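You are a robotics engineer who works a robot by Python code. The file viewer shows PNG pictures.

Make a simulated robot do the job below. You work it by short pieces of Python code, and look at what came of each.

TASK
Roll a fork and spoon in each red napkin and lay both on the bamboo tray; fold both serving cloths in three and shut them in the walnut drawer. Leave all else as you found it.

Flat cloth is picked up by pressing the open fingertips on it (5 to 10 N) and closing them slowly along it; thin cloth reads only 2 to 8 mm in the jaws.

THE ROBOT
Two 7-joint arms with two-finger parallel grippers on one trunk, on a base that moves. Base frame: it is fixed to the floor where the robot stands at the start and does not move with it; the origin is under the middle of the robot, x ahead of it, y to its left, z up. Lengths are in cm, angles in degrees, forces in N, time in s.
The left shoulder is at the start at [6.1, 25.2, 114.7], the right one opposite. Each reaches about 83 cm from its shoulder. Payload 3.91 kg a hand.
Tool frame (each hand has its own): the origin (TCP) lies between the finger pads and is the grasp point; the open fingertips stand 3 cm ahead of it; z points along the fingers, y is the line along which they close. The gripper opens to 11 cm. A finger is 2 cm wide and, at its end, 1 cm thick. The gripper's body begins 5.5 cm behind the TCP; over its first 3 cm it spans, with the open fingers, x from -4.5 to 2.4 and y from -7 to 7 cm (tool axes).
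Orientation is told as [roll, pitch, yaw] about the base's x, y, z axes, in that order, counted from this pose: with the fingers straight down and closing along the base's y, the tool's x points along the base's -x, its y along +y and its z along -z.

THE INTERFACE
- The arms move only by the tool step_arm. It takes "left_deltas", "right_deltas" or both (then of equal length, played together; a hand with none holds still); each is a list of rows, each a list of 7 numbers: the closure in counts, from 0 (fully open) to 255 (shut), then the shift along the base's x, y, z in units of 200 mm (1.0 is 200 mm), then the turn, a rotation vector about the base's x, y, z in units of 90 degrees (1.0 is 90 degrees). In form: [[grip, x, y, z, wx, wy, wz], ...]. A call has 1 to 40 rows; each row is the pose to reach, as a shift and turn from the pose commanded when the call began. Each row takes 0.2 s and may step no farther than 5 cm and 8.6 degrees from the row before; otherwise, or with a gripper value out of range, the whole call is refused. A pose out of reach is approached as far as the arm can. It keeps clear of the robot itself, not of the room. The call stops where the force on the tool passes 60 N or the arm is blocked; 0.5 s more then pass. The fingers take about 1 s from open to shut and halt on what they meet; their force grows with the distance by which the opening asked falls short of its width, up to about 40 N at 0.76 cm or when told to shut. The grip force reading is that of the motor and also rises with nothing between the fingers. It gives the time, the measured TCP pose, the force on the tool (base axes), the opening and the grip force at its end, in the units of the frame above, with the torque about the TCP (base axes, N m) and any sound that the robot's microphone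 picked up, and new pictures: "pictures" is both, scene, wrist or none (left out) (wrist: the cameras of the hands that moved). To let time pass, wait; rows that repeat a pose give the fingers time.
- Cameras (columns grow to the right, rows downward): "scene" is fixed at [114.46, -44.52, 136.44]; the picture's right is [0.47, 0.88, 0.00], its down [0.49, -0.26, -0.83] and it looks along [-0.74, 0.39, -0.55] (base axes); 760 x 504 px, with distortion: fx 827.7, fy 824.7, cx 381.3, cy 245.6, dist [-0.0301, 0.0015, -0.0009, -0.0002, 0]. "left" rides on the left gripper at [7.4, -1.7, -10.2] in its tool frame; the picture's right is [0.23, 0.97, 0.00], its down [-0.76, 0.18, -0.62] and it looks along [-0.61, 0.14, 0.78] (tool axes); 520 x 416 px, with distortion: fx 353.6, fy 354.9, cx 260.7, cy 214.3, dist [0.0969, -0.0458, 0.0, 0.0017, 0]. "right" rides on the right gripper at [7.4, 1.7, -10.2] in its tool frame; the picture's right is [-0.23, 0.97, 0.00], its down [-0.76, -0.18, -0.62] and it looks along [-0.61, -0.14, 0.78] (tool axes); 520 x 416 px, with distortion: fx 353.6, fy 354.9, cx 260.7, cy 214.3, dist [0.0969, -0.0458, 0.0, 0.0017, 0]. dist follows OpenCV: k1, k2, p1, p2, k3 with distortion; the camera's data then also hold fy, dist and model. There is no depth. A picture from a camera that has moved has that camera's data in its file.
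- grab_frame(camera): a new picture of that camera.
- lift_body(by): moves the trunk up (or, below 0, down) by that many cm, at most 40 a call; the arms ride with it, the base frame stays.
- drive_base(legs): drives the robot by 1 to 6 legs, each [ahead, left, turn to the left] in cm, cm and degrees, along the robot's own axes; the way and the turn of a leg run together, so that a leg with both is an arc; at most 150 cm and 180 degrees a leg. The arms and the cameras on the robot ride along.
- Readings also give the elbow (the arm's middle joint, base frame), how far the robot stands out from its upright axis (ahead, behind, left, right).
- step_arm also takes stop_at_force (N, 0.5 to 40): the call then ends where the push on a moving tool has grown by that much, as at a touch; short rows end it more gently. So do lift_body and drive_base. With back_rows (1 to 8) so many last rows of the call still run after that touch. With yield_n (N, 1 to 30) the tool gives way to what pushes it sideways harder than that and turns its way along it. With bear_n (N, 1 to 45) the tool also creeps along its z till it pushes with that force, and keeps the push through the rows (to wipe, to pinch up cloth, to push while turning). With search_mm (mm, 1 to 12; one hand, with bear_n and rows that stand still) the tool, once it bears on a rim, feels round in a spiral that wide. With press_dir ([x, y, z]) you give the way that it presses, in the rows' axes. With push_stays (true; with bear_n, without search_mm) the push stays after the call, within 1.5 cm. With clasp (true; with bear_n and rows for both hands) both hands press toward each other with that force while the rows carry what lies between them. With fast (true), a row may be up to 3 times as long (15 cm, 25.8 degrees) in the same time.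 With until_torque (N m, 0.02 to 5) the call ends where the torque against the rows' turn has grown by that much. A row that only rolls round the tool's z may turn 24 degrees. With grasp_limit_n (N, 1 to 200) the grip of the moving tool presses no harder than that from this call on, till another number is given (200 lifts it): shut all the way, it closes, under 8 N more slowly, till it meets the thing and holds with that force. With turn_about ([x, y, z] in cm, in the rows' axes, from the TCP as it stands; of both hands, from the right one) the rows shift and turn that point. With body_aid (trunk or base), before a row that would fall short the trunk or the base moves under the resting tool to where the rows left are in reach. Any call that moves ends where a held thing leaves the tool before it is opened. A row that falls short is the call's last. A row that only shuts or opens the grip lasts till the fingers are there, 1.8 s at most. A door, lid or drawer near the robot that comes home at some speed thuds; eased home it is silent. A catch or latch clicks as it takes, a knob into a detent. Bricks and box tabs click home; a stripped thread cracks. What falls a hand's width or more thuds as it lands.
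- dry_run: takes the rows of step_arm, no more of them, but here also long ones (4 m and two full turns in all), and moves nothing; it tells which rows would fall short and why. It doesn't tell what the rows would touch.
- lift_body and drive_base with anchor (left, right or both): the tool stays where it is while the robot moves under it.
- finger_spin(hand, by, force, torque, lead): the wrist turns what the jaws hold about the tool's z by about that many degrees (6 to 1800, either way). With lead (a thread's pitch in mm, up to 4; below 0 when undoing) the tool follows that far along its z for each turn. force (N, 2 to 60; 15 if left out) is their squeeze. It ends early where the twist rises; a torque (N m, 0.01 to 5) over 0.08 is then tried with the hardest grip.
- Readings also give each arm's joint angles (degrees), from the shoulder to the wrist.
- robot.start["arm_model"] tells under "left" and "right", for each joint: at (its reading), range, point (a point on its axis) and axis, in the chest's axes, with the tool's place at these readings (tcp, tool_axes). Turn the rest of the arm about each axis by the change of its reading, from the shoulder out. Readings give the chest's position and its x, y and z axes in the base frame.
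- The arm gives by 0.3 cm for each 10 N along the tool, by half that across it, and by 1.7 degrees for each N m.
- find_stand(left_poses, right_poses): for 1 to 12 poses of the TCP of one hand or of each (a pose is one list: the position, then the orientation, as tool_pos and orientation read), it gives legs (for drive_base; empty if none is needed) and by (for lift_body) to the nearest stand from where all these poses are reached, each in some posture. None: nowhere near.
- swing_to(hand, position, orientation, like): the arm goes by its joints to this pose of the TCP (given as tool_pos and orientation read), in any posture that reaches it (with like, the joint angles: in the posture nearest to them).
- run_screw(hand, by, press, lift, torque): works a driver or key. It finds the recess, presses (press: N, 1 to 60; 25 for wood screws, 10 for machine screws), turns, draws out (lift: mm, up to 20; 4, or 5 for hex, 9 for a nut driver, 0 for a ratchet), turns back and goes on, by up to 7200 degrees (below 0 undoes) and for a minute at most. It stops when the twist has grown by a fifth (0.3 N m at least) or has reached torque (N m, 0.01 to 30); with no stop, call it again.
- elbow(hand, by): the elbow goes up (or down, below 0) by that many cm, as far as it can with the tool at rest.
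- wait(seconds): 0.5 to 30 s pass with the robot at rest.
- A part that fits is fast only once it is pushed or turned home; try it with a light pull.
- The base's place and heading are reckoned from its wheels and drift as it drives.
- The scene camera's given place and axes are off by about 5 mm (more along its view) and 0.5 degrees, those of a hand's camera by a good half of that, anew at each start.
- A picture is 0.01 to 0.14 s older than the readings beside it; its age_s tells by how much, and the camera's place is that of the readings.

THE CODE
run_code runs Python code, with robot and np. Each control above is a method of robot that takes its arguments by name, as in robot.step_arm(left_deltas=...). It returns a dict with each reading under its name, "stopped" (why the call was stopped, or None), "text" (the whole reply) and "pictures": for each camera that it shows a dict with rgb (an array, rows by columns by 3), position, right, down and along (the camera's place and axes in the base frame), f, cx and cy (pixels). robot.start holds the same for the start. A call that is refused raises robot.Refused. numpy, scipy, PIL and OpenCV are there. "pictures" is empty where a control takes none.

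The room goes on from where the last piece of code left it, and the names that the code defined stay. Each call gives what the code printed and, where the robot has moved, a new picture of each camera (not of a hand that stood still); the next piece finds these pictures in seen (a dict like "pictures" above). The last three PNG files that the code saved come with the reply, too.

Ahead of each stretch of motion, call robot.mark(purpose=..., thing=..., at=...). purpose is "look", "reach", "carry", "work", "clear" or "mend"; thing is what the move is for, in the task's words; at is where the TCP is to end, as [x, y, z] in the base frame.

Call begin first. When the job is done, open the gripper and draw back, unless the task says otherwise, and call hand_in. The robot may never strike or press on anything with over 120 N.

Request:
begin()

```text
The code runs in /workdir/runs/start0.
clock: 0.0
left_tool_pos: [44.51, 11.55, 102.73]
left_orientation: [-0.4, -0.3, 0.0]
left_force: [0.0, 0.0, 0.0]
left_ft_torque: [0.0, 0.0, 0.0]
left_finger_gap: 11.01
left_gripper_force: 0.1
left_joint angles: [122.9, 33.3, -86.0, 111.1, -81.8, 94.8, -101.7]
left_elbow: [35.32, 41.0, 118.6]
right_tool_pos: [31.44, -19.1, 97.22]
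right_orientation: [0.4, -0.1, -0.3]
right_force: [0.0, 0.0, 0.0]
right_ft_torque: [0.0, 0.0, 0.0]
right_finger_gap: 11.01
right_gripper_force: 0.0
right_joint angles: [89.7, 47.5, -58.4, 143.2, 88.5, -110.4, 90.8]
right_elbow: [28.69, -47.99, 105.39]
trunk travel left (down, up): [-41.0, 10.4]
robot x, y, heading: [0.25, -0.11, -0.1]
stands out: [49.0, 29.0, 47.0, 56.0]
chest position: [4.3, 0.0, 115.59]
chest axes: [[0.9003, 0.0, -0.4352], [0.0, 1.0, 0.0], [0.4352, 0.0, 0.9003]]
at 0 s; pictures: scene, right, left
```

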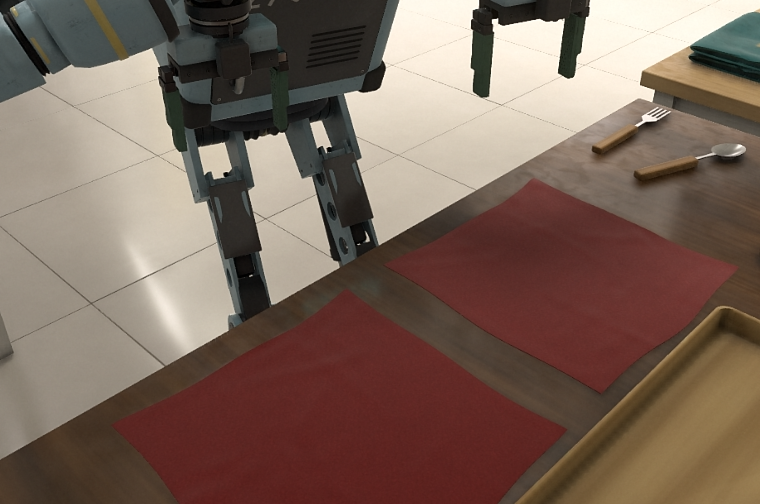

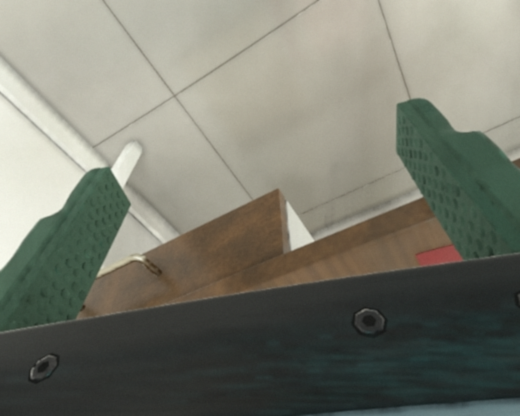

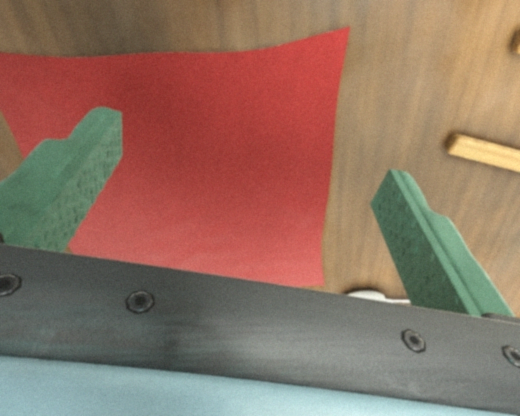

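```python
import os, json
from PIL import Image
print(os.getcwd())
for k,v in robot.start.items():
    if k!='pictures': print(k, ':', v)
for c,p in robot.start['pictures'].items():
    print(c, {k:(v if k!='rgb' else v.shape) for k,v in p.items()})
    Image.fromarray(p['rgb']).resize((p['rgb'].shape[1]*2,p['rgb'].shape[0]*2),Image.LANCZOS).save(f's0_{c}.png')
print([m for m in dir(robot) if not m.startswith('_')])
```

```text
/workdir/runs/start0
stopped : None
text : clock: 0.0
left_tool_pos: [44.51, 11.55, 102.73]
left_orientation: [-0.4, -0.3, 0.0]
left_force: [0.0, 0.0, 0.0]
left_ft_torque: [0.0, 0.0, 0.0]
left_finger_gap: 11.01
left_gripper_force: 0.1
left_joint angles: [122.9, 33.3, -86.0, 111.1, -81.8, 94.8, -101.7]
left_elbow: [35.32, 41.0, 118.6]
right_tool_pos: [31.44, -19.1, 97.22]
right_orientation: [0.4, -0.1, -0.3]
right_force: [0.0, 0.0, 0.0]
right_ft_torque: [0.0, 0.0, 0.0]
right_finger_gap: 11.01
right_gripper_force: 0.0
right_joint angles: [89.7, 47.5, -58.4, 143.2, 88.5, -110.4, 90.8]
right_elbow: [28.69, -47.99, 105.39]
trunk travel left (down, up): [-41.0, 10.4]
robot x, y, heading: [0.25, -0.11, -0.1]
stands out: [49.0, 29.0, 47.0, 56.0]
chest position: [4.3, 0.0, 115.59]
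chest axes: [[0.9003, 0.0, -0.4352], [0.0, 1.0, 0.0], [0.4352, 0.0, 0.9003]]
clock : 0.0
left_tool_pos : [44.51, 11.55, 102.73]
left_orientation : [-0.4, -0.3, 0.0]
left_force : [0.0, 0.0, 0.0]
left_ft_torque : [0.0, 0.0, 0.0]
left_finger_gap : 11.01
left_gripper_force : 0.1
left_joint angles : [122.9, 33.3, -86.0, 111.1, -81.8, 94.8, -101.7]
left_elbow : [35.32, 41.0, 118.6]
right_tool_pos : [31.44, -19.1, 97.22]
right_orientation : [0.4, -0.1, -0.3]
right_force : [0.0, 0.0, 0.0]
right_ft_torque : [0.0, 0.0, 0.0]
right_finger_gap : 11.01
right_gripper_force : 0.0
right_joint angles : [89.7, 47.5, -58.4, 143.2, 88.5, -110.4, 90.8]
right_elbow : [28.69, -47.99, 105.39]
trunk travel left (down, up) : [-41.0, 10.4]
robot x, y, heading : [0.25, -0.11, -0.1]
stands out : [49.0, 29.0, 47.0, 56.0]
chest position : [4.3, 0.0, 115.59]
chest axes : [[0.9003, 0.0, -0.4352], [0.0, 1.0, 0.0], [0.4352, 0.0, 0.9003]]
arm_model : {'left': {'at': [122.88, 33.35, -86.04, 111.1, -81.82, 94.75, -101.69], 'range': [[-66.0, 170.0], [-23.0, 147.0], [-147.0, 147.0], [2.0, 144.0], [-164.0, 164.0], [-115.0, 115.0], [-172.0, 172.0]], 'point': [[2.0, 18.2, 0.0], [2.0, 25.2, 0.0], [9.0, 30.69, 4.53], [26.62, 40.99, 16.16], [30.43, 32.04, 19.47], [33.4, 11.67, 22.99], [35.82, 11.63, 18.05]], 'axis': [[0.0, -1.0, 0.0], [-0.5429, 0.0, 0.8398], [-0.7015, -0.5497, -0.4536], [0.5735, -0.0577, -0.8172], [-0.1422, 0.9754, -0.1686], [0.8801, 0.2025, 0.4293], [-0.4396, 0.0063, 0.8982]], 'slides': [False, False, False, False, False, False, False], 'tcp': [41.76, 11.55, 5.93], 'tool_axes': [[-0.8982, 0.0001, -0.4396], [0.0029, 1.0, -0.0056], [0.4396, -0.0063, -0.8982]]}, 'right': {'at': [89.73, 47.53, -58.41, 143.21, 88.51, -110.36, 90.81], 'range': [[-66.0, 170.0], [-23.0, 147.0], [-147.0, 147.0], [2.0, 144.0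], [-164.0, 164.0], [-115.0, 115.0], [-172.0, 172.0]], 'point': [[2.0, -18.2, 0.0], [2.0, -25.2, 0.0], [8.74, -32.56, -0.03], [26.36, -48.02, 1.46], [27.49, -38.77, 5.79], [24.08, -19.24, 12.36], [26.49, -19.2, 7.41]], 'axis': [[0.0, -1.0, 0.0], [-0.0047, 0.0, -1.0], [0.6752, -0.7376, -0.0032], [-0.3823, -0.3537, 0.8537], [-0.163, 0.9352, 0.3144], [0.8993, 0.0097, 0.4373], [0.4373, 0.0065, -0.8993]], 'slides': [False, False, False, False, False, False, False], 'tcp': [32.39, -19.11, -4.73], 'tool_axes': [[-0.8993, 0.0044, -0.4372], [0.0011, 1.0, 0.0078], [0.4373, 0.0065, -0.8993]]}}
scene {'position': array([114.46, -44.52, 136.44]), 'right': array([0.4666, 0.8845, 0.    ]), 'down': array([ 0.4906, -0.2588, -0.8321]), 'along': array([-0.7359,  0.3882, -0.5547]), 'f': 827.7, 'cx': 381.3, 'cy': 245.6, 'fy': 824.7, 'dist': array([-0.0301,  0.0015, -0.0009, -0.0002,  0.    ]), 'model': 'radial', 'age_s': 0.02, 'rgb': (504, 760, 3)}
right {'position': array([ 24.05, -17.42, 107.47]), 'right': array([0.2299, 0.9732, 0.0051]), 'down': array([ 0.7603, -0.1828,  0.6234]), 'along': array([ 0.6076, -0.1394, -0.7819]), 'f': 353.6, 'cx': 260.7, 'cy': 214.3, 'fy': 354.9, 'dist': array([ 0.0969, -0.0458,  0.    ,  0.0017,  0.    ]), 'model': 'radial', 'age_s': 0.021, 'rgb': (416, 520, 3)}
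left {'position': array([ 36.99,  10.  , 112.99]), 'right': array([-0.2291,  0.9734, -0.0084]), 'down': array([0.7587, 0.184 , 0.625 ]), 'along': array([ 0.6098,  0.1367, -0.7807]), 'f': 353.6, 'cx': 260.7, 'cy': 214.3, 'fy': 354.9, 'dist': array([ 0.0969, -0.0458,  0.    ,  0.0017,  0.    ]), 'model': 'radial', 'age_s': 0.042, 'rgb': (416, 520, 3)}
['Refused', 'start']
at 0 s; pictures: s0_scene.png, s0_right.png, s0_left.png
```

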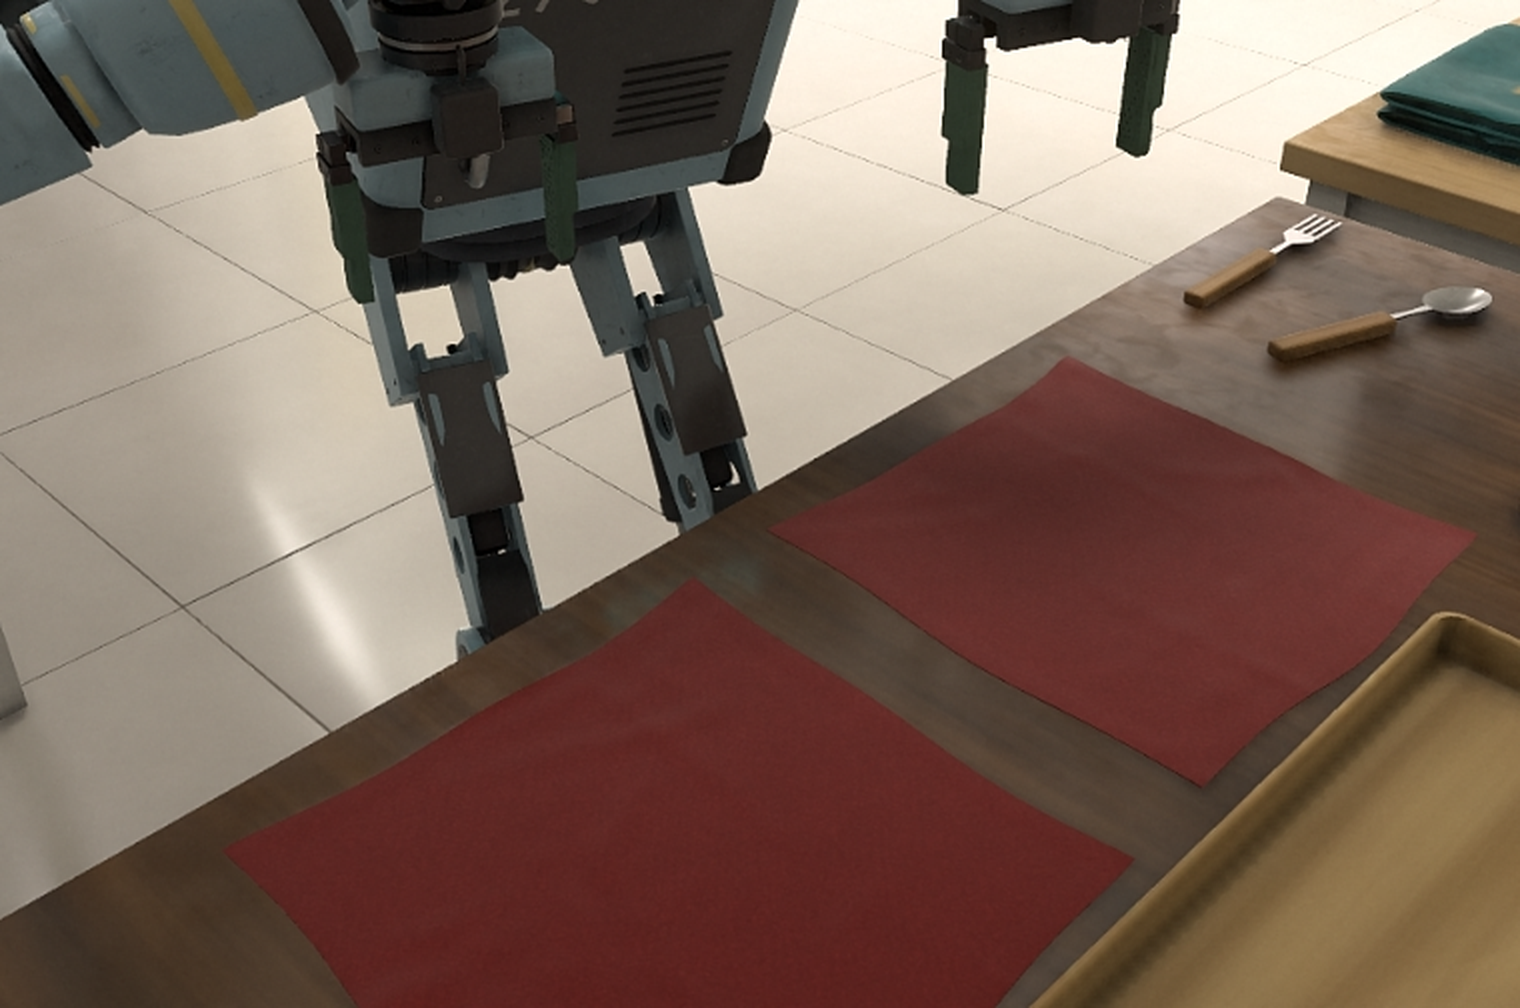

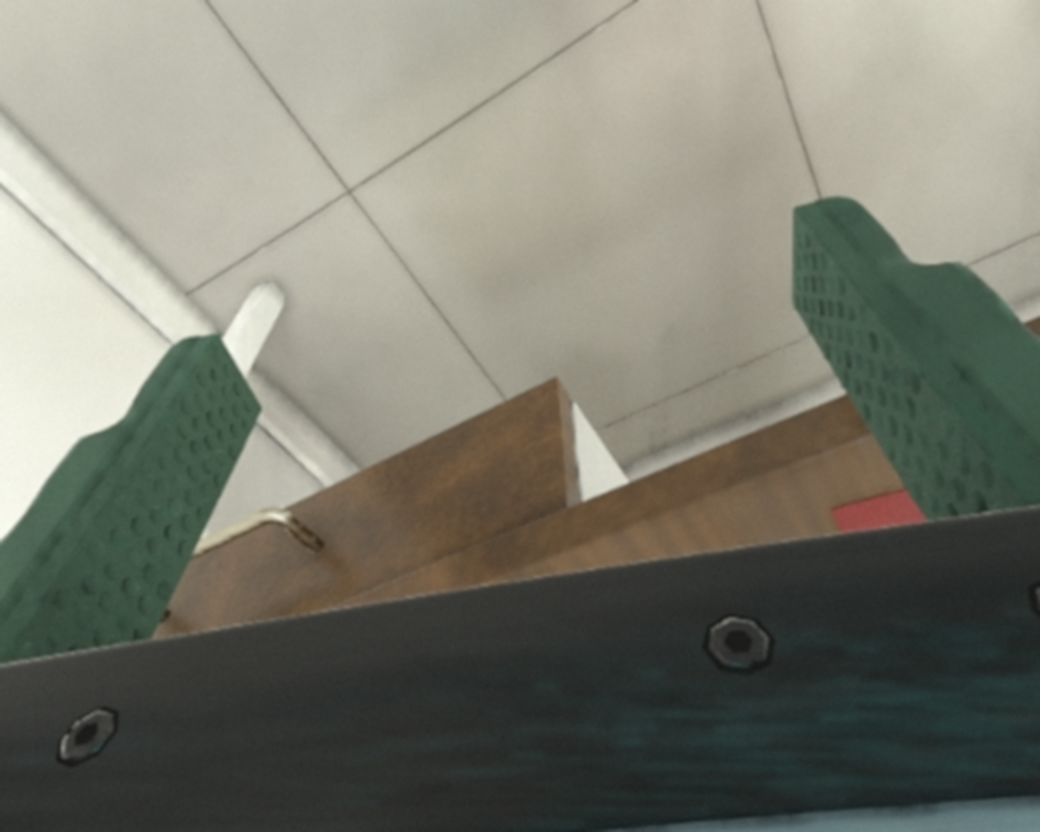

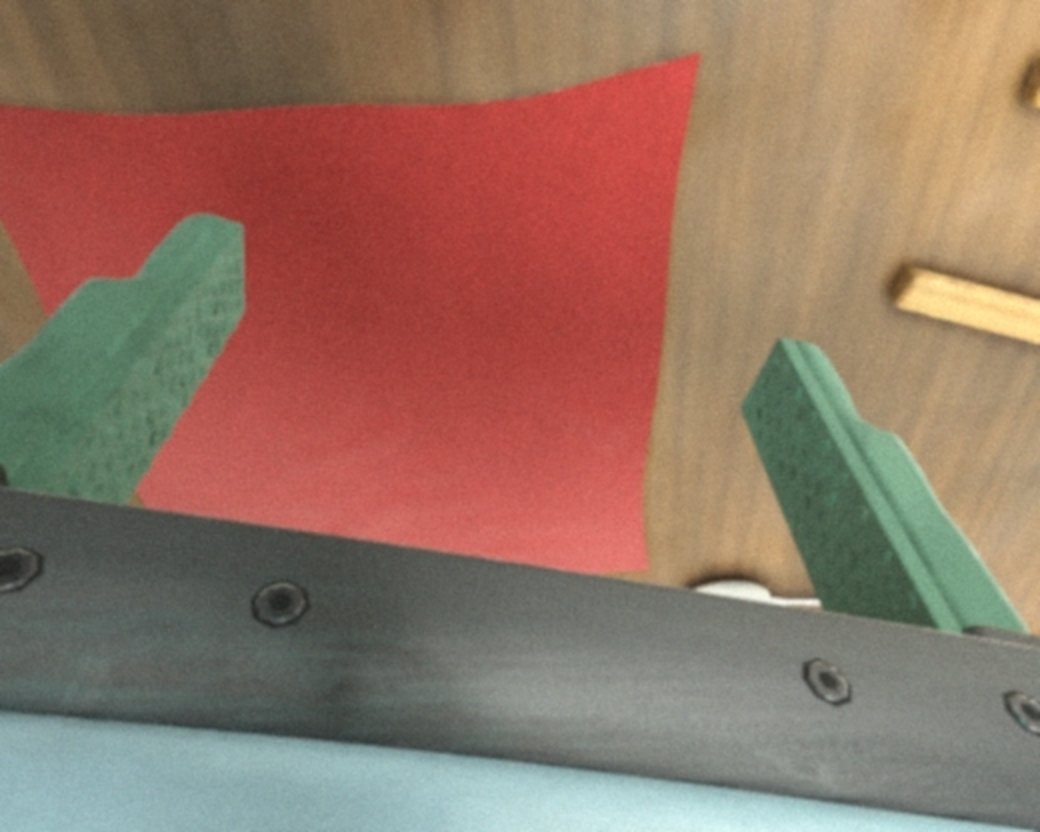

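```python
import cv2
from scipy.spatial.transform import Rotation as Rot
def K_of(p): return np.array([[p['f'],0,p['cx']],[0,p.get('fy',p['f']),p['cy']],[0,0,1.]])
def Rc(p): return np.array([p['right'],p['down'],p['along']],float)
def ray(p,uv):
    n=cv2.undistortPoints(np.array([[uv]],float),K_of(p),np.array(p['dist'],float))[0,0]
    d=Rc(p).T@np.array([n[0],n[1],1.]); return np.array(p['position'],float),d/np.linalg.norm(d)
def onz(p,uv,z):
    o,d=ray(p,uv); return o+d*(z-o[2])/d[2]
def onx(p,uv,x):
    o,d=ray(p,uv); return o+d*(x-o[0])/d[0]
def ony(p,uv,y):
    o,d=ray(p,uv); return o+d*(y-o[1])/d[1]
def proj(p,P):
    P=np.atleast_2d(np.array(P,float)); c=(P-np.array(p['position']))@Rc(p).T
    x=c[:,0]/c[:,2]; y=c[:,1]/c[:,2]; k1,k2,p1,p2,k3=p['dist']; r2=x*x+y*y
    s=1+k1*r2+k2*r2**2+k3*r2**3
    u=p['f']*(x*s+2*p1*x*y+p2*(r2+2*x*x))+p['cx']; v=p.get('fy',p['f'])*(y*s+p1*(r2+2*y*y)+2*p2*x*y)+p['cy']
    bad=(c[:,2]<=0)|(r2>1.6); u[bad]=-1e4; v[bad]=-1e4
    return np.stack([u,v],1)
def tri(*pairs):
    A=np.zeros((3,3)); b=np.zeros(3); rs=[]
    for p,uv in pairs:
        o,d=ray(p,uv); M=np.eye(3)-np.outer(d,d); A+=M; b+=M@o; rs.append((o,M))
    X=np.linalg.solve(A,b); return X.round(2),[round(float(np.linalg.norm(M@(X-o))),2) for o,M in rs]
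def topview(p,z,xr,yr,s=10,grid=5,name=None,gain=1.0):
    # up = +x, left = +y
    xs=np.arange(xr[1],xr[0],-1/s); ys=np.arange(yr[1],yr[0],-1/s)
    X,Y=np.meshgrid(xs,ys,indexing='ij'); uv=proj(p,np.stack([X.ravel(),Y.ravel(),np.full(X.size,z)],1)).astype(np.float32)
    im=cv2.remap(p['rgb'],uv[:,0].reshape(X.shape),uv[:,1].reshape(X.shape),cv2.INTER_CUBIC)
    im=np.clip(im.astype(float)*gain,0,255).astype(np.uint8)
    if grid:
        ov=im.copy()
        for x in np.arange(np.ceil(xr[0]/grid)*grid,xr[1],grid):
            r=int(round((xr[1]-x)*s)); cv2.line(ov,(0,r),(im.shape[1],r),(0,255,255),1)
        for y in np.arange(np.ceil(yr[0]/grid)*grid,yr[1],grid):
            c=int(round((yr[1]-y)*s)); cv2.line(ov,(c,0),(c,im.shape[0]),(0,255,255),1)
        im=cv2.addWeighted(ov,0.3,im,0.7,0)
        for x in np.arange(np.ceil(xr[0]/grid)*grid,xr[1],grid):
            cv2.putText(im,f'{x:g}',(2,int((xr[1]-x)*s)-2),0,0.4,(255,255,0),1)
        for y in np.arange(np.ceil(yr[0]/grid)*grid,yr[1],grid):
            cv2.putText(im,f'{y:g}',(int((yr[1]-y)*s)+2,12),0,0.4,(255,255,0),1)
    if name: Image.fromarray(im).save(name)
    return im
def crop(p,box,k=4,name='crop.png',gain=1.0):
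    im=p['rgb'][box[1]:box[3],box[0]:box[2]]
    im=np.clip(im.astype(float)*gain,0,255).astype(np.uint8)
    Image.fromarray(im).resize((im.shape[1]*k,im.shape[0]*k),Image.BICUBIC).save(name)
S0=robot.start['pictures']
sc,L0,R0=S0['scene'],S0['left'],S0['right']
print(tri((sc,(533.5,178.3)),(L0,(349.7,27))))
print(tri((sc,(738,268)),(L0,(324,285))))
print(tri((sc,(113,426)),(R0,(416,254.5))))
print(tri((sc,(636,175)),(L0,(449,144))))
```

```text
(array([41.01, 16.86, 84.6 ]), [0.38, 0.38])
(array([67.68, 24.59, 84.6 ]), [0.31, 0.31])
(array([ 51.07, -25.22,  81.92]), [16.41, 16.41])
(array([47.35, 28.14, 85.38]), [0.29, 0.29])
at 0 s; pictures: none, as the robot has not moved
```

```python
print(onz(R0,(416,254.5),84.5), onz(sc,(113,426),84.5))
topview(sc,84.5,(25,100),(-50,70),s=10,name='t1.png',gain=1.4)
topview(R0,84.5,(15,70),(-60,20),s=10,name='t2.png')
topview(L0,84.5,(25,80),(-20,50),s=10,name='t3.png')
```

```text
[49.63125482 -9.03010795 84.5       ] [ 59.54628567 -41.47957191  84.5       ]
at 0 s; pictures: t1.png, t2.png, t3.png
```

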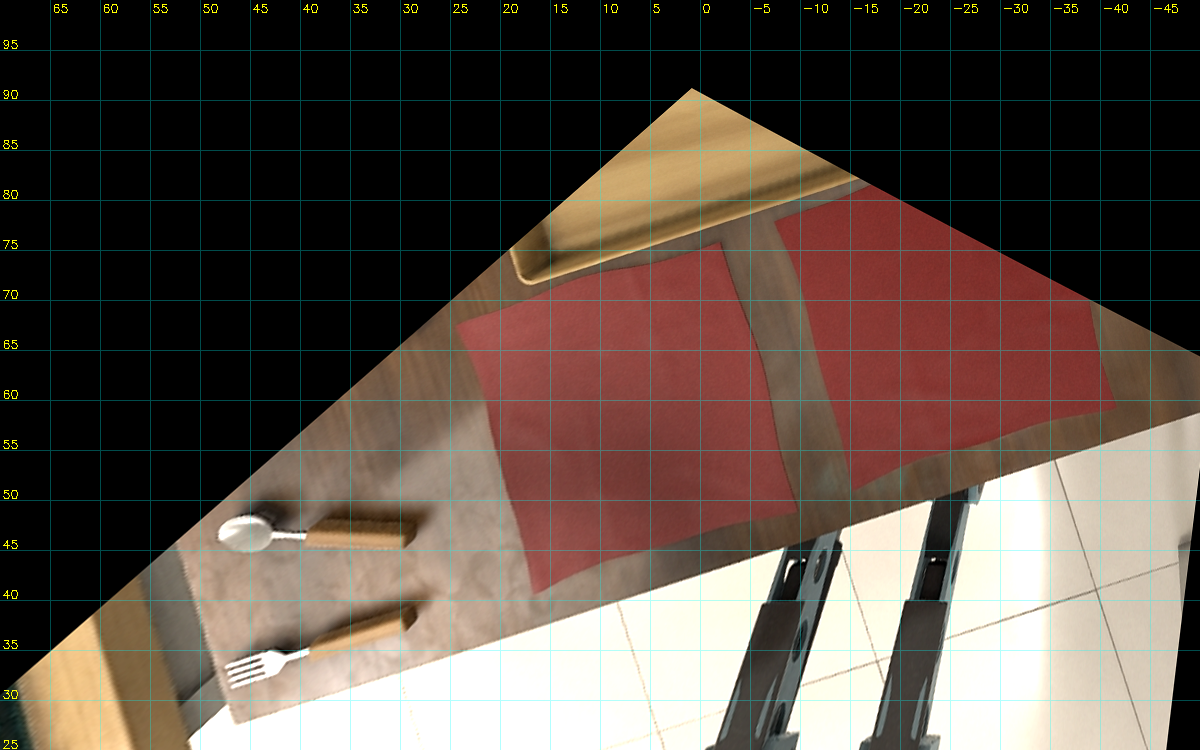

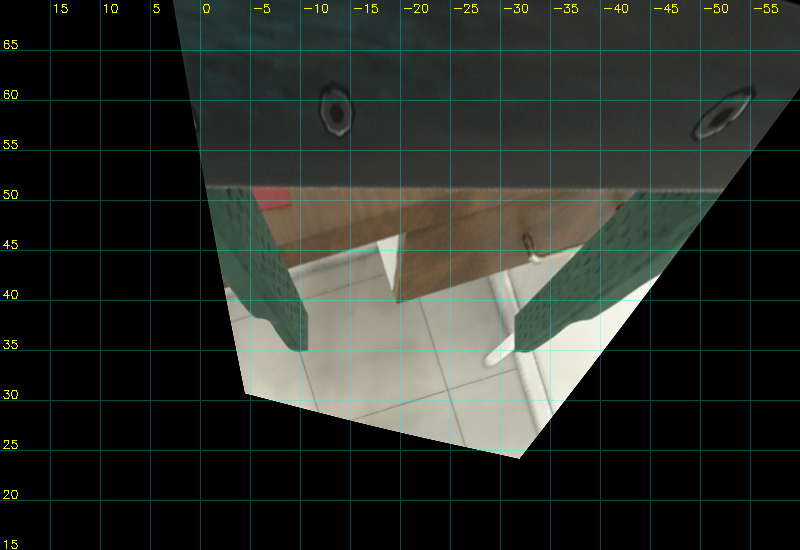

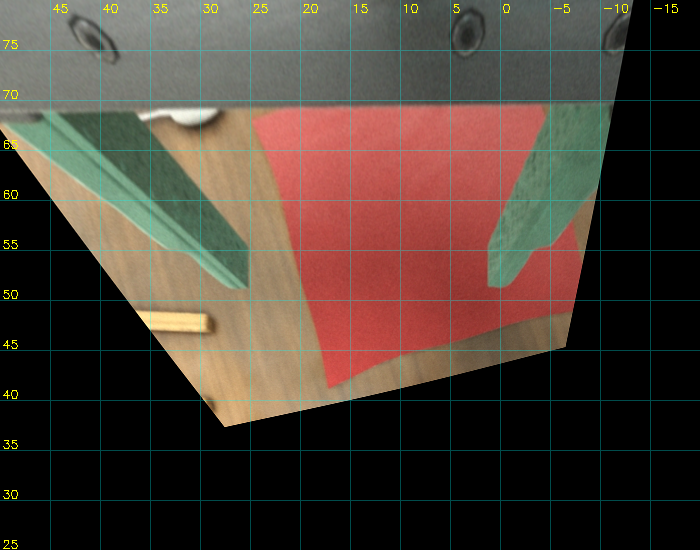

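```python
R00=np.diag([-1.,1.,-1.])
def Rof(o): return Rot.from_euler('xyz',o,degrees=True).as_matrix()@R00
def oof(R): return Rot.from_matrix(R@R00.T).as_euler('xyz',degrees=True)
ST={'last':robot.start}
CMD={h:[np.array(robot.start[h+'_tool_pos'],float),Rof(robot.start[h+'_orientation']),0.] for h in('left','right')}
def meas(h): return np.array(ST['last'][h+'_tool_pos'],float),Rof(ST['last'][h+'_orientation'])
def sync(h):
    p,R=meas(h); CMD[h][0]=p; CMD[h][1]=R
def gap2c(g): return float(np.clip(255*(1-g/11.0),0,255))
def show(r,hands=('left','right')):
    ST['last']=r
    print('t',r.get('clock'),'stopped:',r.get('stopped'))
    for h in hands:
        if h+'_tool_pos' in r: print(' ',h,r[h+'_tool_pos'],r[h+'_orientation'],'F',r.get(h+'_force'),'gap',r.get(h+'_finger_gap'),'gf',r.get(h+'_gripper_force'),'J',r.get(h+'_joint angles'))
    known=('clock','left_','right_','trunk','robot x','stands','chest')
    for l in r['text'].split('\n'):
        if not l.startswith(known): print('  >',l)
def path(h,wps,step=4.0,ang=7.5,ease=True,n=None,smooth=0):
    """wps: list of (pos, R or rpy or None, grip or None). returns list of (p,R,g) poses, evenly paced"""
    P=[CMD[h][0]];RR=[CMD[h][1]];G=[CMD[h][2]]
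    for p,o,g in wps:
        P.append(P[-1] if p is None else np.array(p,float))
        RR.append(RR[-1] if o is None else (np.array(o) if np.shape(o)==(3,3) else Rof(o)))
        G.append(G[-1] if g is None else g)
    c=[max(np.linalg.norm(P[i+1]-P[i])/step,np.degrees(Rot.from_matrix(RR[i+1]@RR[i].T).magnitude())/ang,1e-3) for i in range(len(P)-1)]
    T=np.concatenate([[0],np.cumsum(c)])
    if n is None: n=int(np.ceil(T[-1]))+(2 if ease else 0)
    if ease and n>=4:
        w=np.ones(n); w[0]=0.5; w[-1]=0.35; w[-2]=0.7
    else: w=np.ones(n)
    ts=np.cumsum(w)/w.sum()*T[-1]; out=[]
    def at(t):
        t=np.clip(t,0,T[-1]); i=min(np.searchsorted(T,t,side='right')-1,len(c)-1); a=(t-T[i])/c[i]
        rv=Rot.from_matrix(RR[i+1]@RR[i].T).as_rotvec()
        return P[i]+a*(P[i+1]-P[i]),Rot.from_rotvec(a*rv).as_matrix()@RR[i],G[i]+a*(G[i+1]-G[i])
    for t in ts:
        p,R,g=at(t)
        if smooth:
            s=min(smooth,t,T[-1]-t)
            p=np.mean([at(t+s*k)[0] for k in np.linspace(-1,1,9)],0)
        out.append((p,R,g))
    return out
def rows_of(h,poses):
    p0,R0_,_=CMD[h]
    return [[int(round(g))]+[float(v) for v in (p-p0)/20]+[float(v) for v in np.degrees(Rot.from_matrix(R@R0_.T).as_rotvec())/90] for p,R,g in poses]
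def play(left=None,right=None,dry=False,quiet=False,**kw):
    d={k:v for k,v in(('left',left),('right',right)) if v is not None}
    n=max(len(v) for v in d.values())
    d={k:list(v)+[v[-1]]*(n-len(v)) for k,v in d.items()}
    a={k+'_deltas':rows_of(k,v) for k,v in d.items()}
    if dry:
        r=robot.dry_run(**a); print(n,'rows:',r['text']); return r
    r=robot.step_arm(**a,**kw); ST['last']=r
    for k,v in d.items():
        CMD[k]=[v[-1][0].copy(),v[-1][1].copy(),v[-1][2]]
        e=np.linalg.norm(meas(k)[0]-v[-1][0])
        if r['stopped'] or 'bear_n' in kw or 'yield_n' in kw or e>0.6: sync(k)
    if not quiet: show(r,tuple(d))
    return r
def both(lw,rw,**kw):
    n=max(len(path('left',lw,**kw)),len(path('right',rw,**kw)))
    return dict(left=path('left',lw,n=n,**kw),right=path('right',rw,n=n,**kw))
m=both([([34,27,122],[0,-10,18],0)],[([38,-33,124],[0,-15,-15],0)])
play(**m,dry=True)
```

```text
10 rows: every row is in reach
at 0 s; pictures: scene
```

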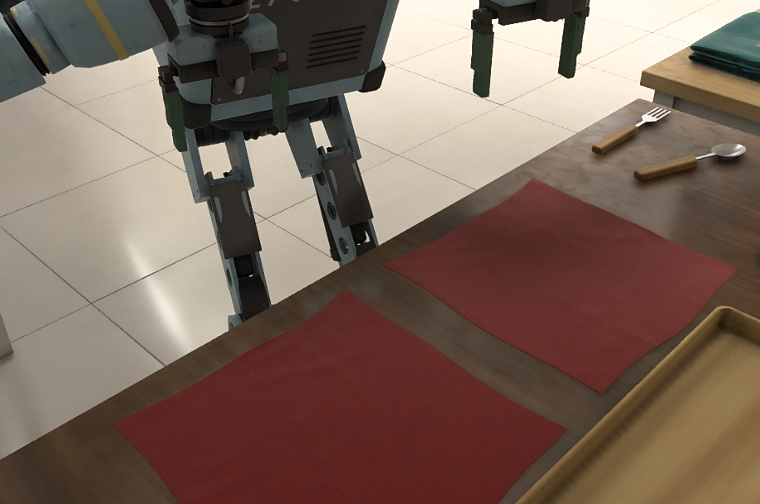

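```python
robot.mark(purpose="look",thing="cutlery, bamboo tray, serving cloths and walnut drawer",at=[38,-33,124])
r=play(**m,pictures='wrist')
V1=r['pictures']
for c in('left','right'): crop(V1[c],(0,0,520,416),k=2,name=f'v1_{c}.png')
```

```text
t 2.5 stopped: None
  left [33.97, 27.0, 122.0] [0.1, -10.2, 18.1] F [0.2, -0.2, -0.2] gap 11.01 gf 0.2 J [150.8, 58.3, -76.1, 123.0, -58.9, 113.9, -90.2]
  right [37.95, -33.02, 124.05] [0.0, -14.9, -15.0] F [0.2, -0.4, -0.1] gap 11.01 gf 0.0 J [154.4, 63.9, -81.2, 115.4, 111.7, -115.3, 70.6]
  > left joints allow a turn about the tool's z of: [80.0, -260.0]
  > right joints allow a turn about the tool's z of: [100.0, -240.0]
at 2 s; pictures: scene, right, left, v1_left.png, v1_right.png
```

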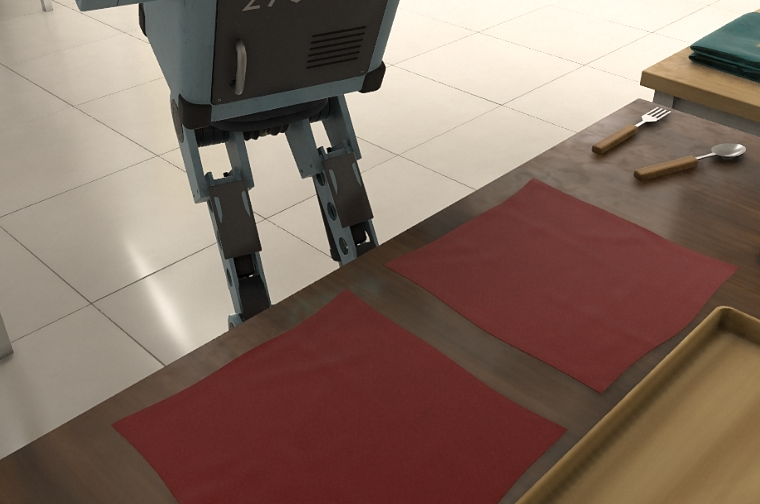

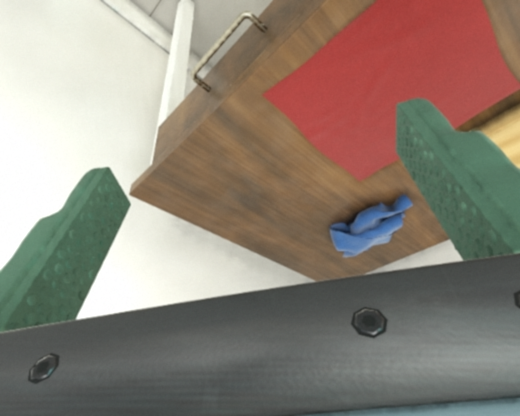

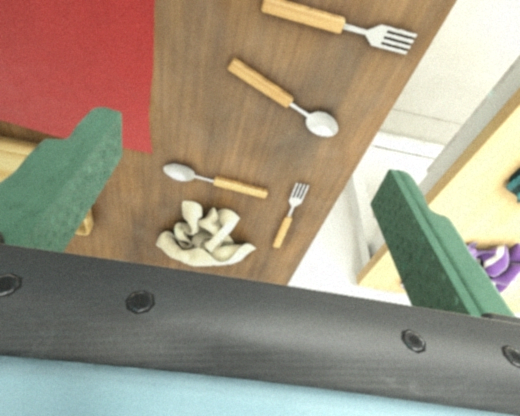

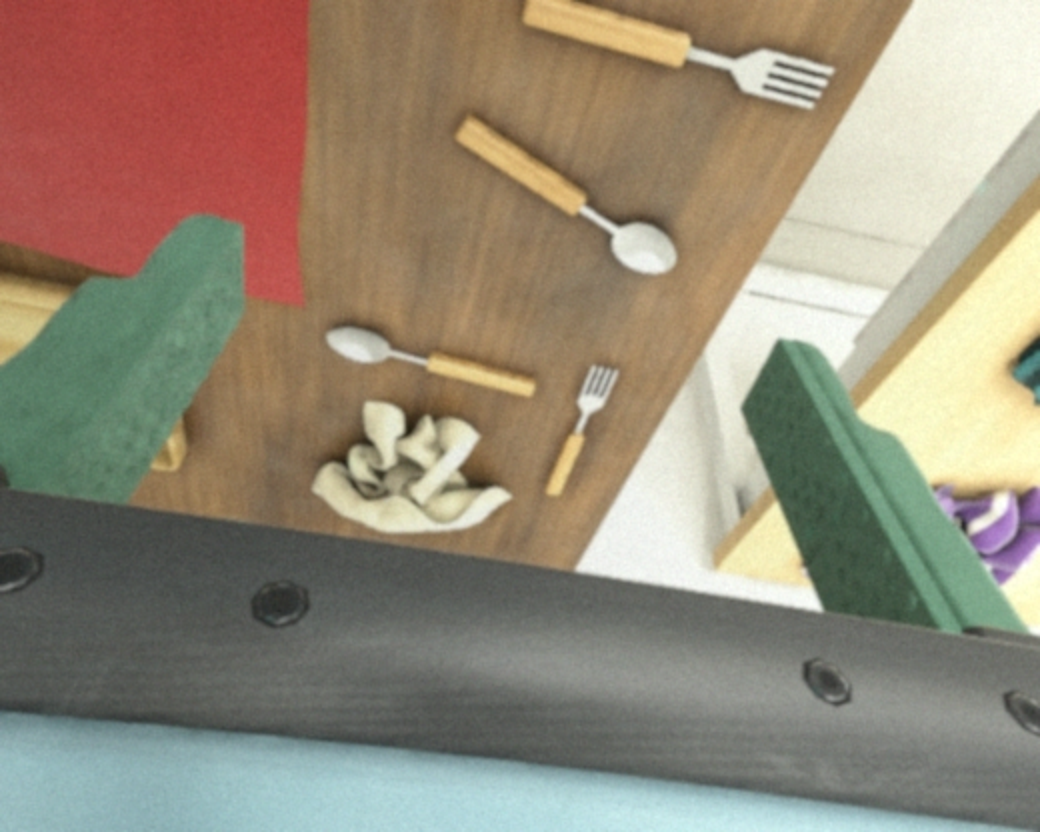

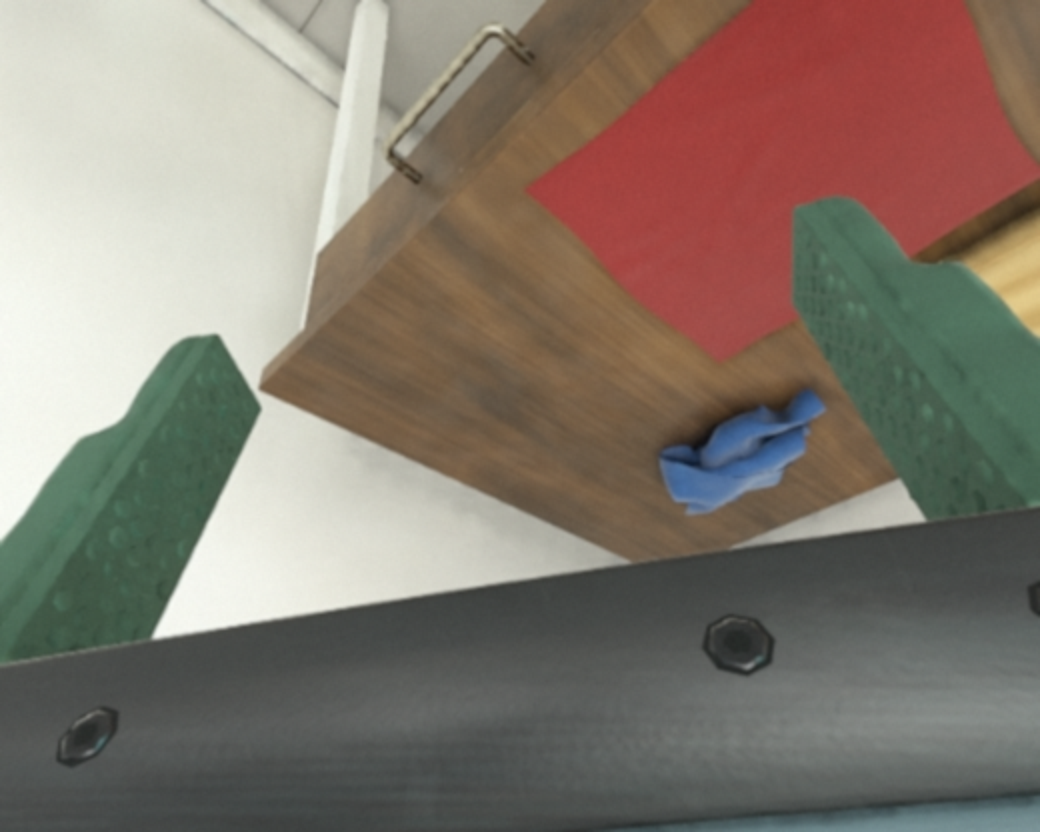

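```python
ZT=84.5
a=onz(V1['right'],(130.5,193.5),ZT); print('near right corner',a)
b=onz(sc,(637.5,98),ZT); print('near left corner',b)
print('edge',onz(sc,(0,459),ZT),onz(sc,(476,189.5),ZT))
print('far right',onz(V1['right'],(322,283),ZT),onz(V1['right'],(448,239.5),ZT))
print('left edge',onz(V1['left'],(456,2),ZT),onz(V1['left'],(288,285),ZT))
e0,e1=onz(sc,(0,459),ZT),b
print(np.degrees(np.arctan2(e0[0]-e1[0],e1[1]-e0[1])))
TH=18.0
Rt=Rot.from_euler('z',TH,degrees=True).as_matrix()
def B(u,v=None,z=None):
    q=np.array(u,float) if v is None else np.array([u,v,z],float)
    return q@Rt.T
def T(p): return np.array(p,float)@Rt
def tcam(p):
    q=dict(p)
    for k in('position','right','down','along'): q[k]=T(p[k])
    return q
topview(tcam(V1['left']),ZT,(35,115),(-35,75),s=10,name='t1.png')
topview(tcam(V1['right']),ZT,(30,115),(-100,-10),s=10,name='t2.png')
topview(tcam(sc),ZT,(35,95),(-70,45),s=10,name='t3.png',gain=1.4)
```

```text
near right corner [ 66.560435   -74.81870246  84.5       ]
near left corner [27.45046615 46.39351967 84.5       ]
edge [ 58.99509641 -50.60259519  84.5       ] [39.80947473  8.35567103 84.5       ]
far right [127.39535321 -55.97667222  84.5       ] [121.22082066 -20.05133054  84.5       ]
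left edge [28.46226397 47.81760886 84.5       ] [90.47302902 67.57335752 84.5       ]
18.01532335567932
at 2 s; pictures: t1.png, t2.png, t3.png
```

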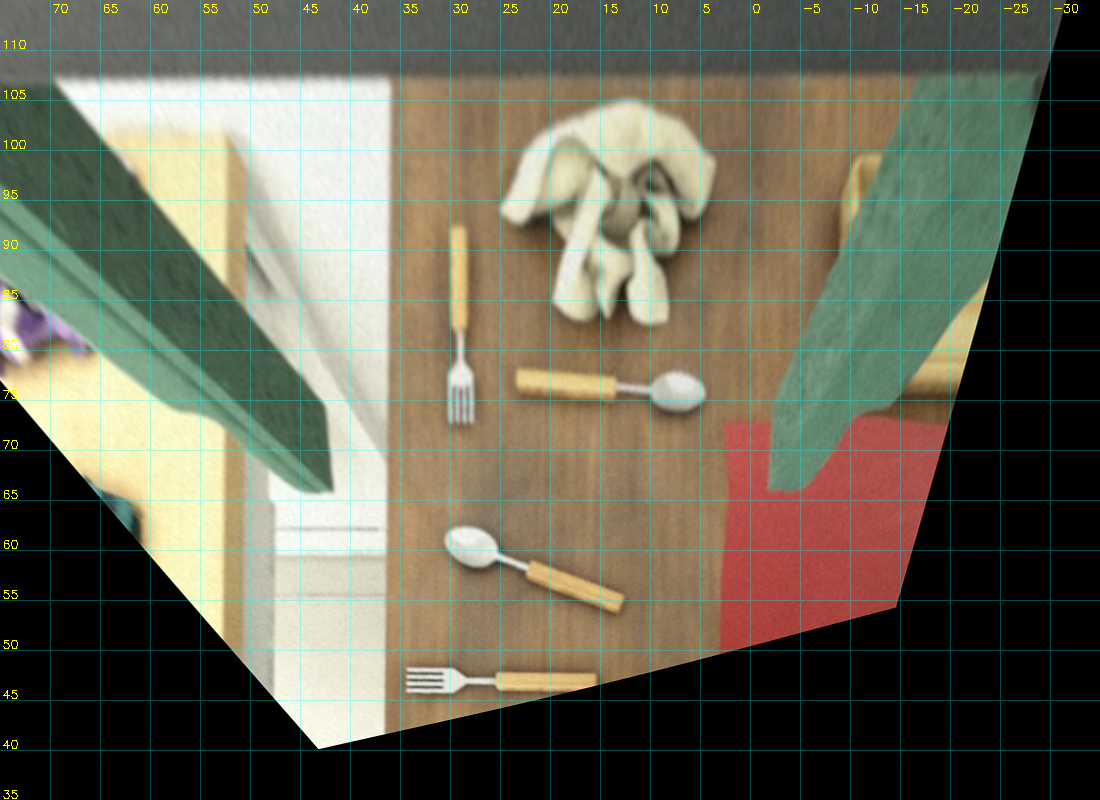

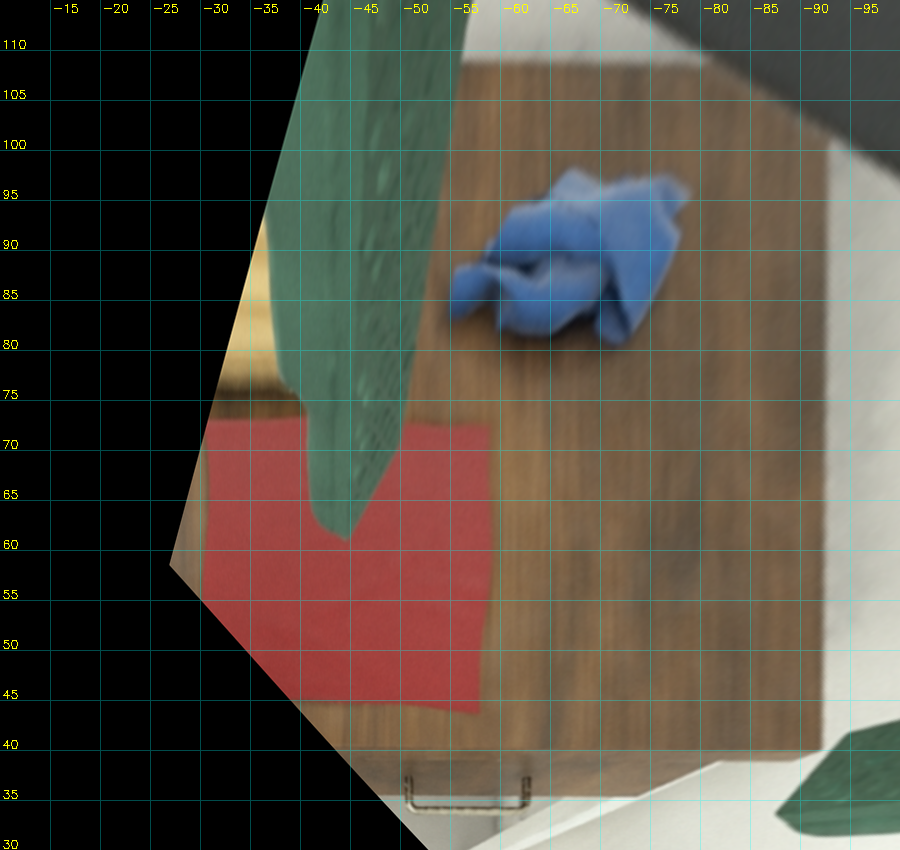

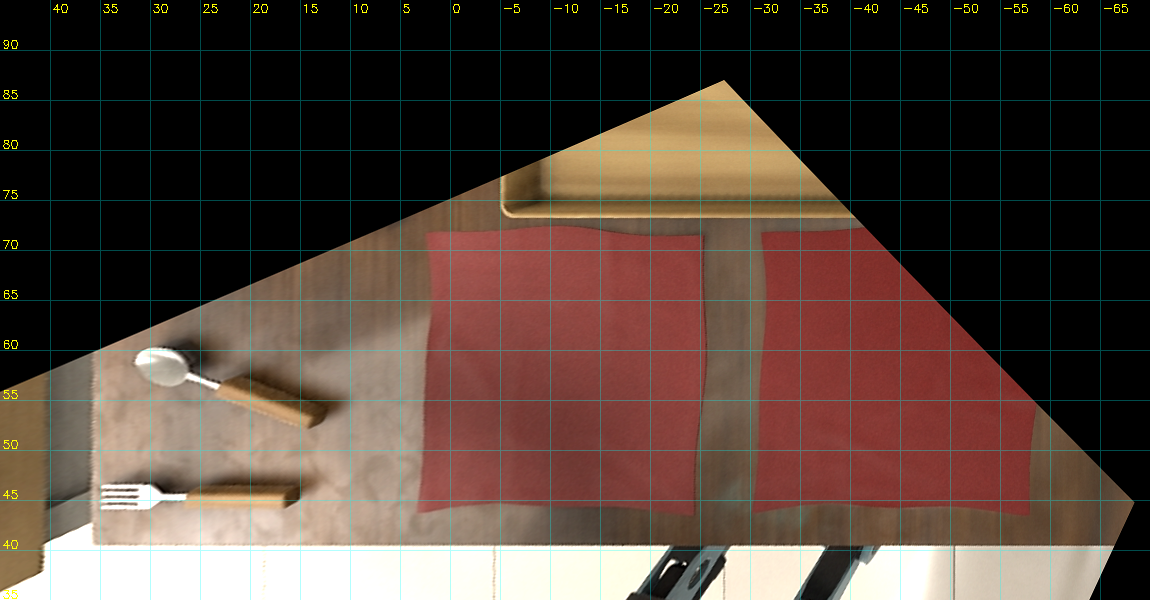

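```python
import time
print(ST['last']['text'])
np.set_printoptions(precision=2,suppress=True)
tR0,tR1,tL0,tL1,tS=tcam(R0),tcam(V1['right']),tcam(L0),tcam(V1['left']),tcam(sc)
print('baseboard right',onz(tR0,(0,53),0),onz(tR0,(180,236),0))
print('baseboard back',onz(tR0,(310,234),0),onz(tR0,(415,189),0))
print('leg foot',onz(tR0,(133,143),0),onz(tR1,(186,1),0))
print('handle left bend',tri((tR0,(138,257)),(tR1,(246,15))))
print('handle left foot',tri((tR0,(160,273)),(tR1,(265,29))))
for uv in[(197,73),(208,90),(159,127),(152,163)]: print('R1 on u=40.5',uv,onx(tR1,uv,40.5))
for uv in[(278.5,189),(283,254),(285,202),(314,241)]: print('R0 on u=40.5',uv,onx(tR0,uv,40.5))
crop(sc,(570,80,760,200),k=6,name='c1.png',gain=1.3)
crop(V1['left'],(140,150,330,280),k=6,name='c2.png')
crop(V1['right'],(310,180,430,270),k=8,name='c3.png')
```

```text
clock: 2.5
left_tool_pos: [33.97, 27.0, 122.0]
left_orientation: [0.1, -10.2, 18.1]
left_force: [0.2, -0.2, -0.2]
left_ft_torque: [0.04, 0.03, 0.0]
left_finger_gap: 11.01
left_gripper_force: 0.2
left_joint angles: [150.8, 58.3, -76.1, 123.0, -58.9, 113.9, -90.2]
left_elbow: [22.11, 52.0, 126.61]
right_tool_pos: [37.95, -33.02, 124.05]
right_orientation: [0.0, -14.9, -15.0]
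right_force: [0.2, -0.4, -0.1]
right_ft_torque: [0.06, 0.01, 0.02]
right_finger_gap: 11.01
right_gripper_force: 0.0
right_joint angles: [154.4, 63.9, -81.2, 115.4, 111.7, -115.3, 70.6]
right_elbow: [19.39, -53.81, 125.82]
left joints allow a turn about the tool's z of: [80.0, -260.0]
right joints allow a turn about the tool's z of: [100.0, -240.0]
trunk travel left (down, up): [-41.0, 10.4]
robot x, y, heading: [0.25, -0.11, -0.1]
stands out: [41.0, 29.0, 59.0, 61.0]
chest position: [4.35, 0.03, 115.51]
chest axes: [[0.8996, 0.0, -0.4367], [0.0, 1.0, -0.0001], [0.4367, 0.0, 0.8996]]
baseboard right [  4.93 -99.97   0.  ] [  83.45 -101.81    0.  ]
baseboard back [110.17 -56.26  -0.  ] [110.24 -14.3    0.  ]
leg foot [ 43.25 -88.44   0.  ] [ 44.5 -88.2   0. ]
handle left bend (array([ 37.31, -54.09,  75.24]), [0.03, 0.03])
handle left foot (array([ 40.75, -53.43,  75.59]), [0.01, 0.01])
R1 on u=40.5 (197, 73) [ 40.5  -71.54  66.01]
R1 on u=40.5 (208, 90) [ 40.5  -67.53  75.99]
R1 on u=40.5 (159, 127) [ 40.5  -84.71  70.37]
R1 on u=40.5 (152, 163) [ 40.5  -85.15  80.72]
R0 on u=40.5 (278.5, 189) [ 40.5  -35.13  70.45]
R0 on u=40.5 (283, 254) [ 40.5  -35.19  81.95]
R0 on u=40.5 (285, 202) [ 40.5  -34.4   73.71]
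R0 on u=40.5 (314, 241) [ 40.5  -31.73  81.97]
at 2 s; pictures: c1.png, c2.png, c3.png
```

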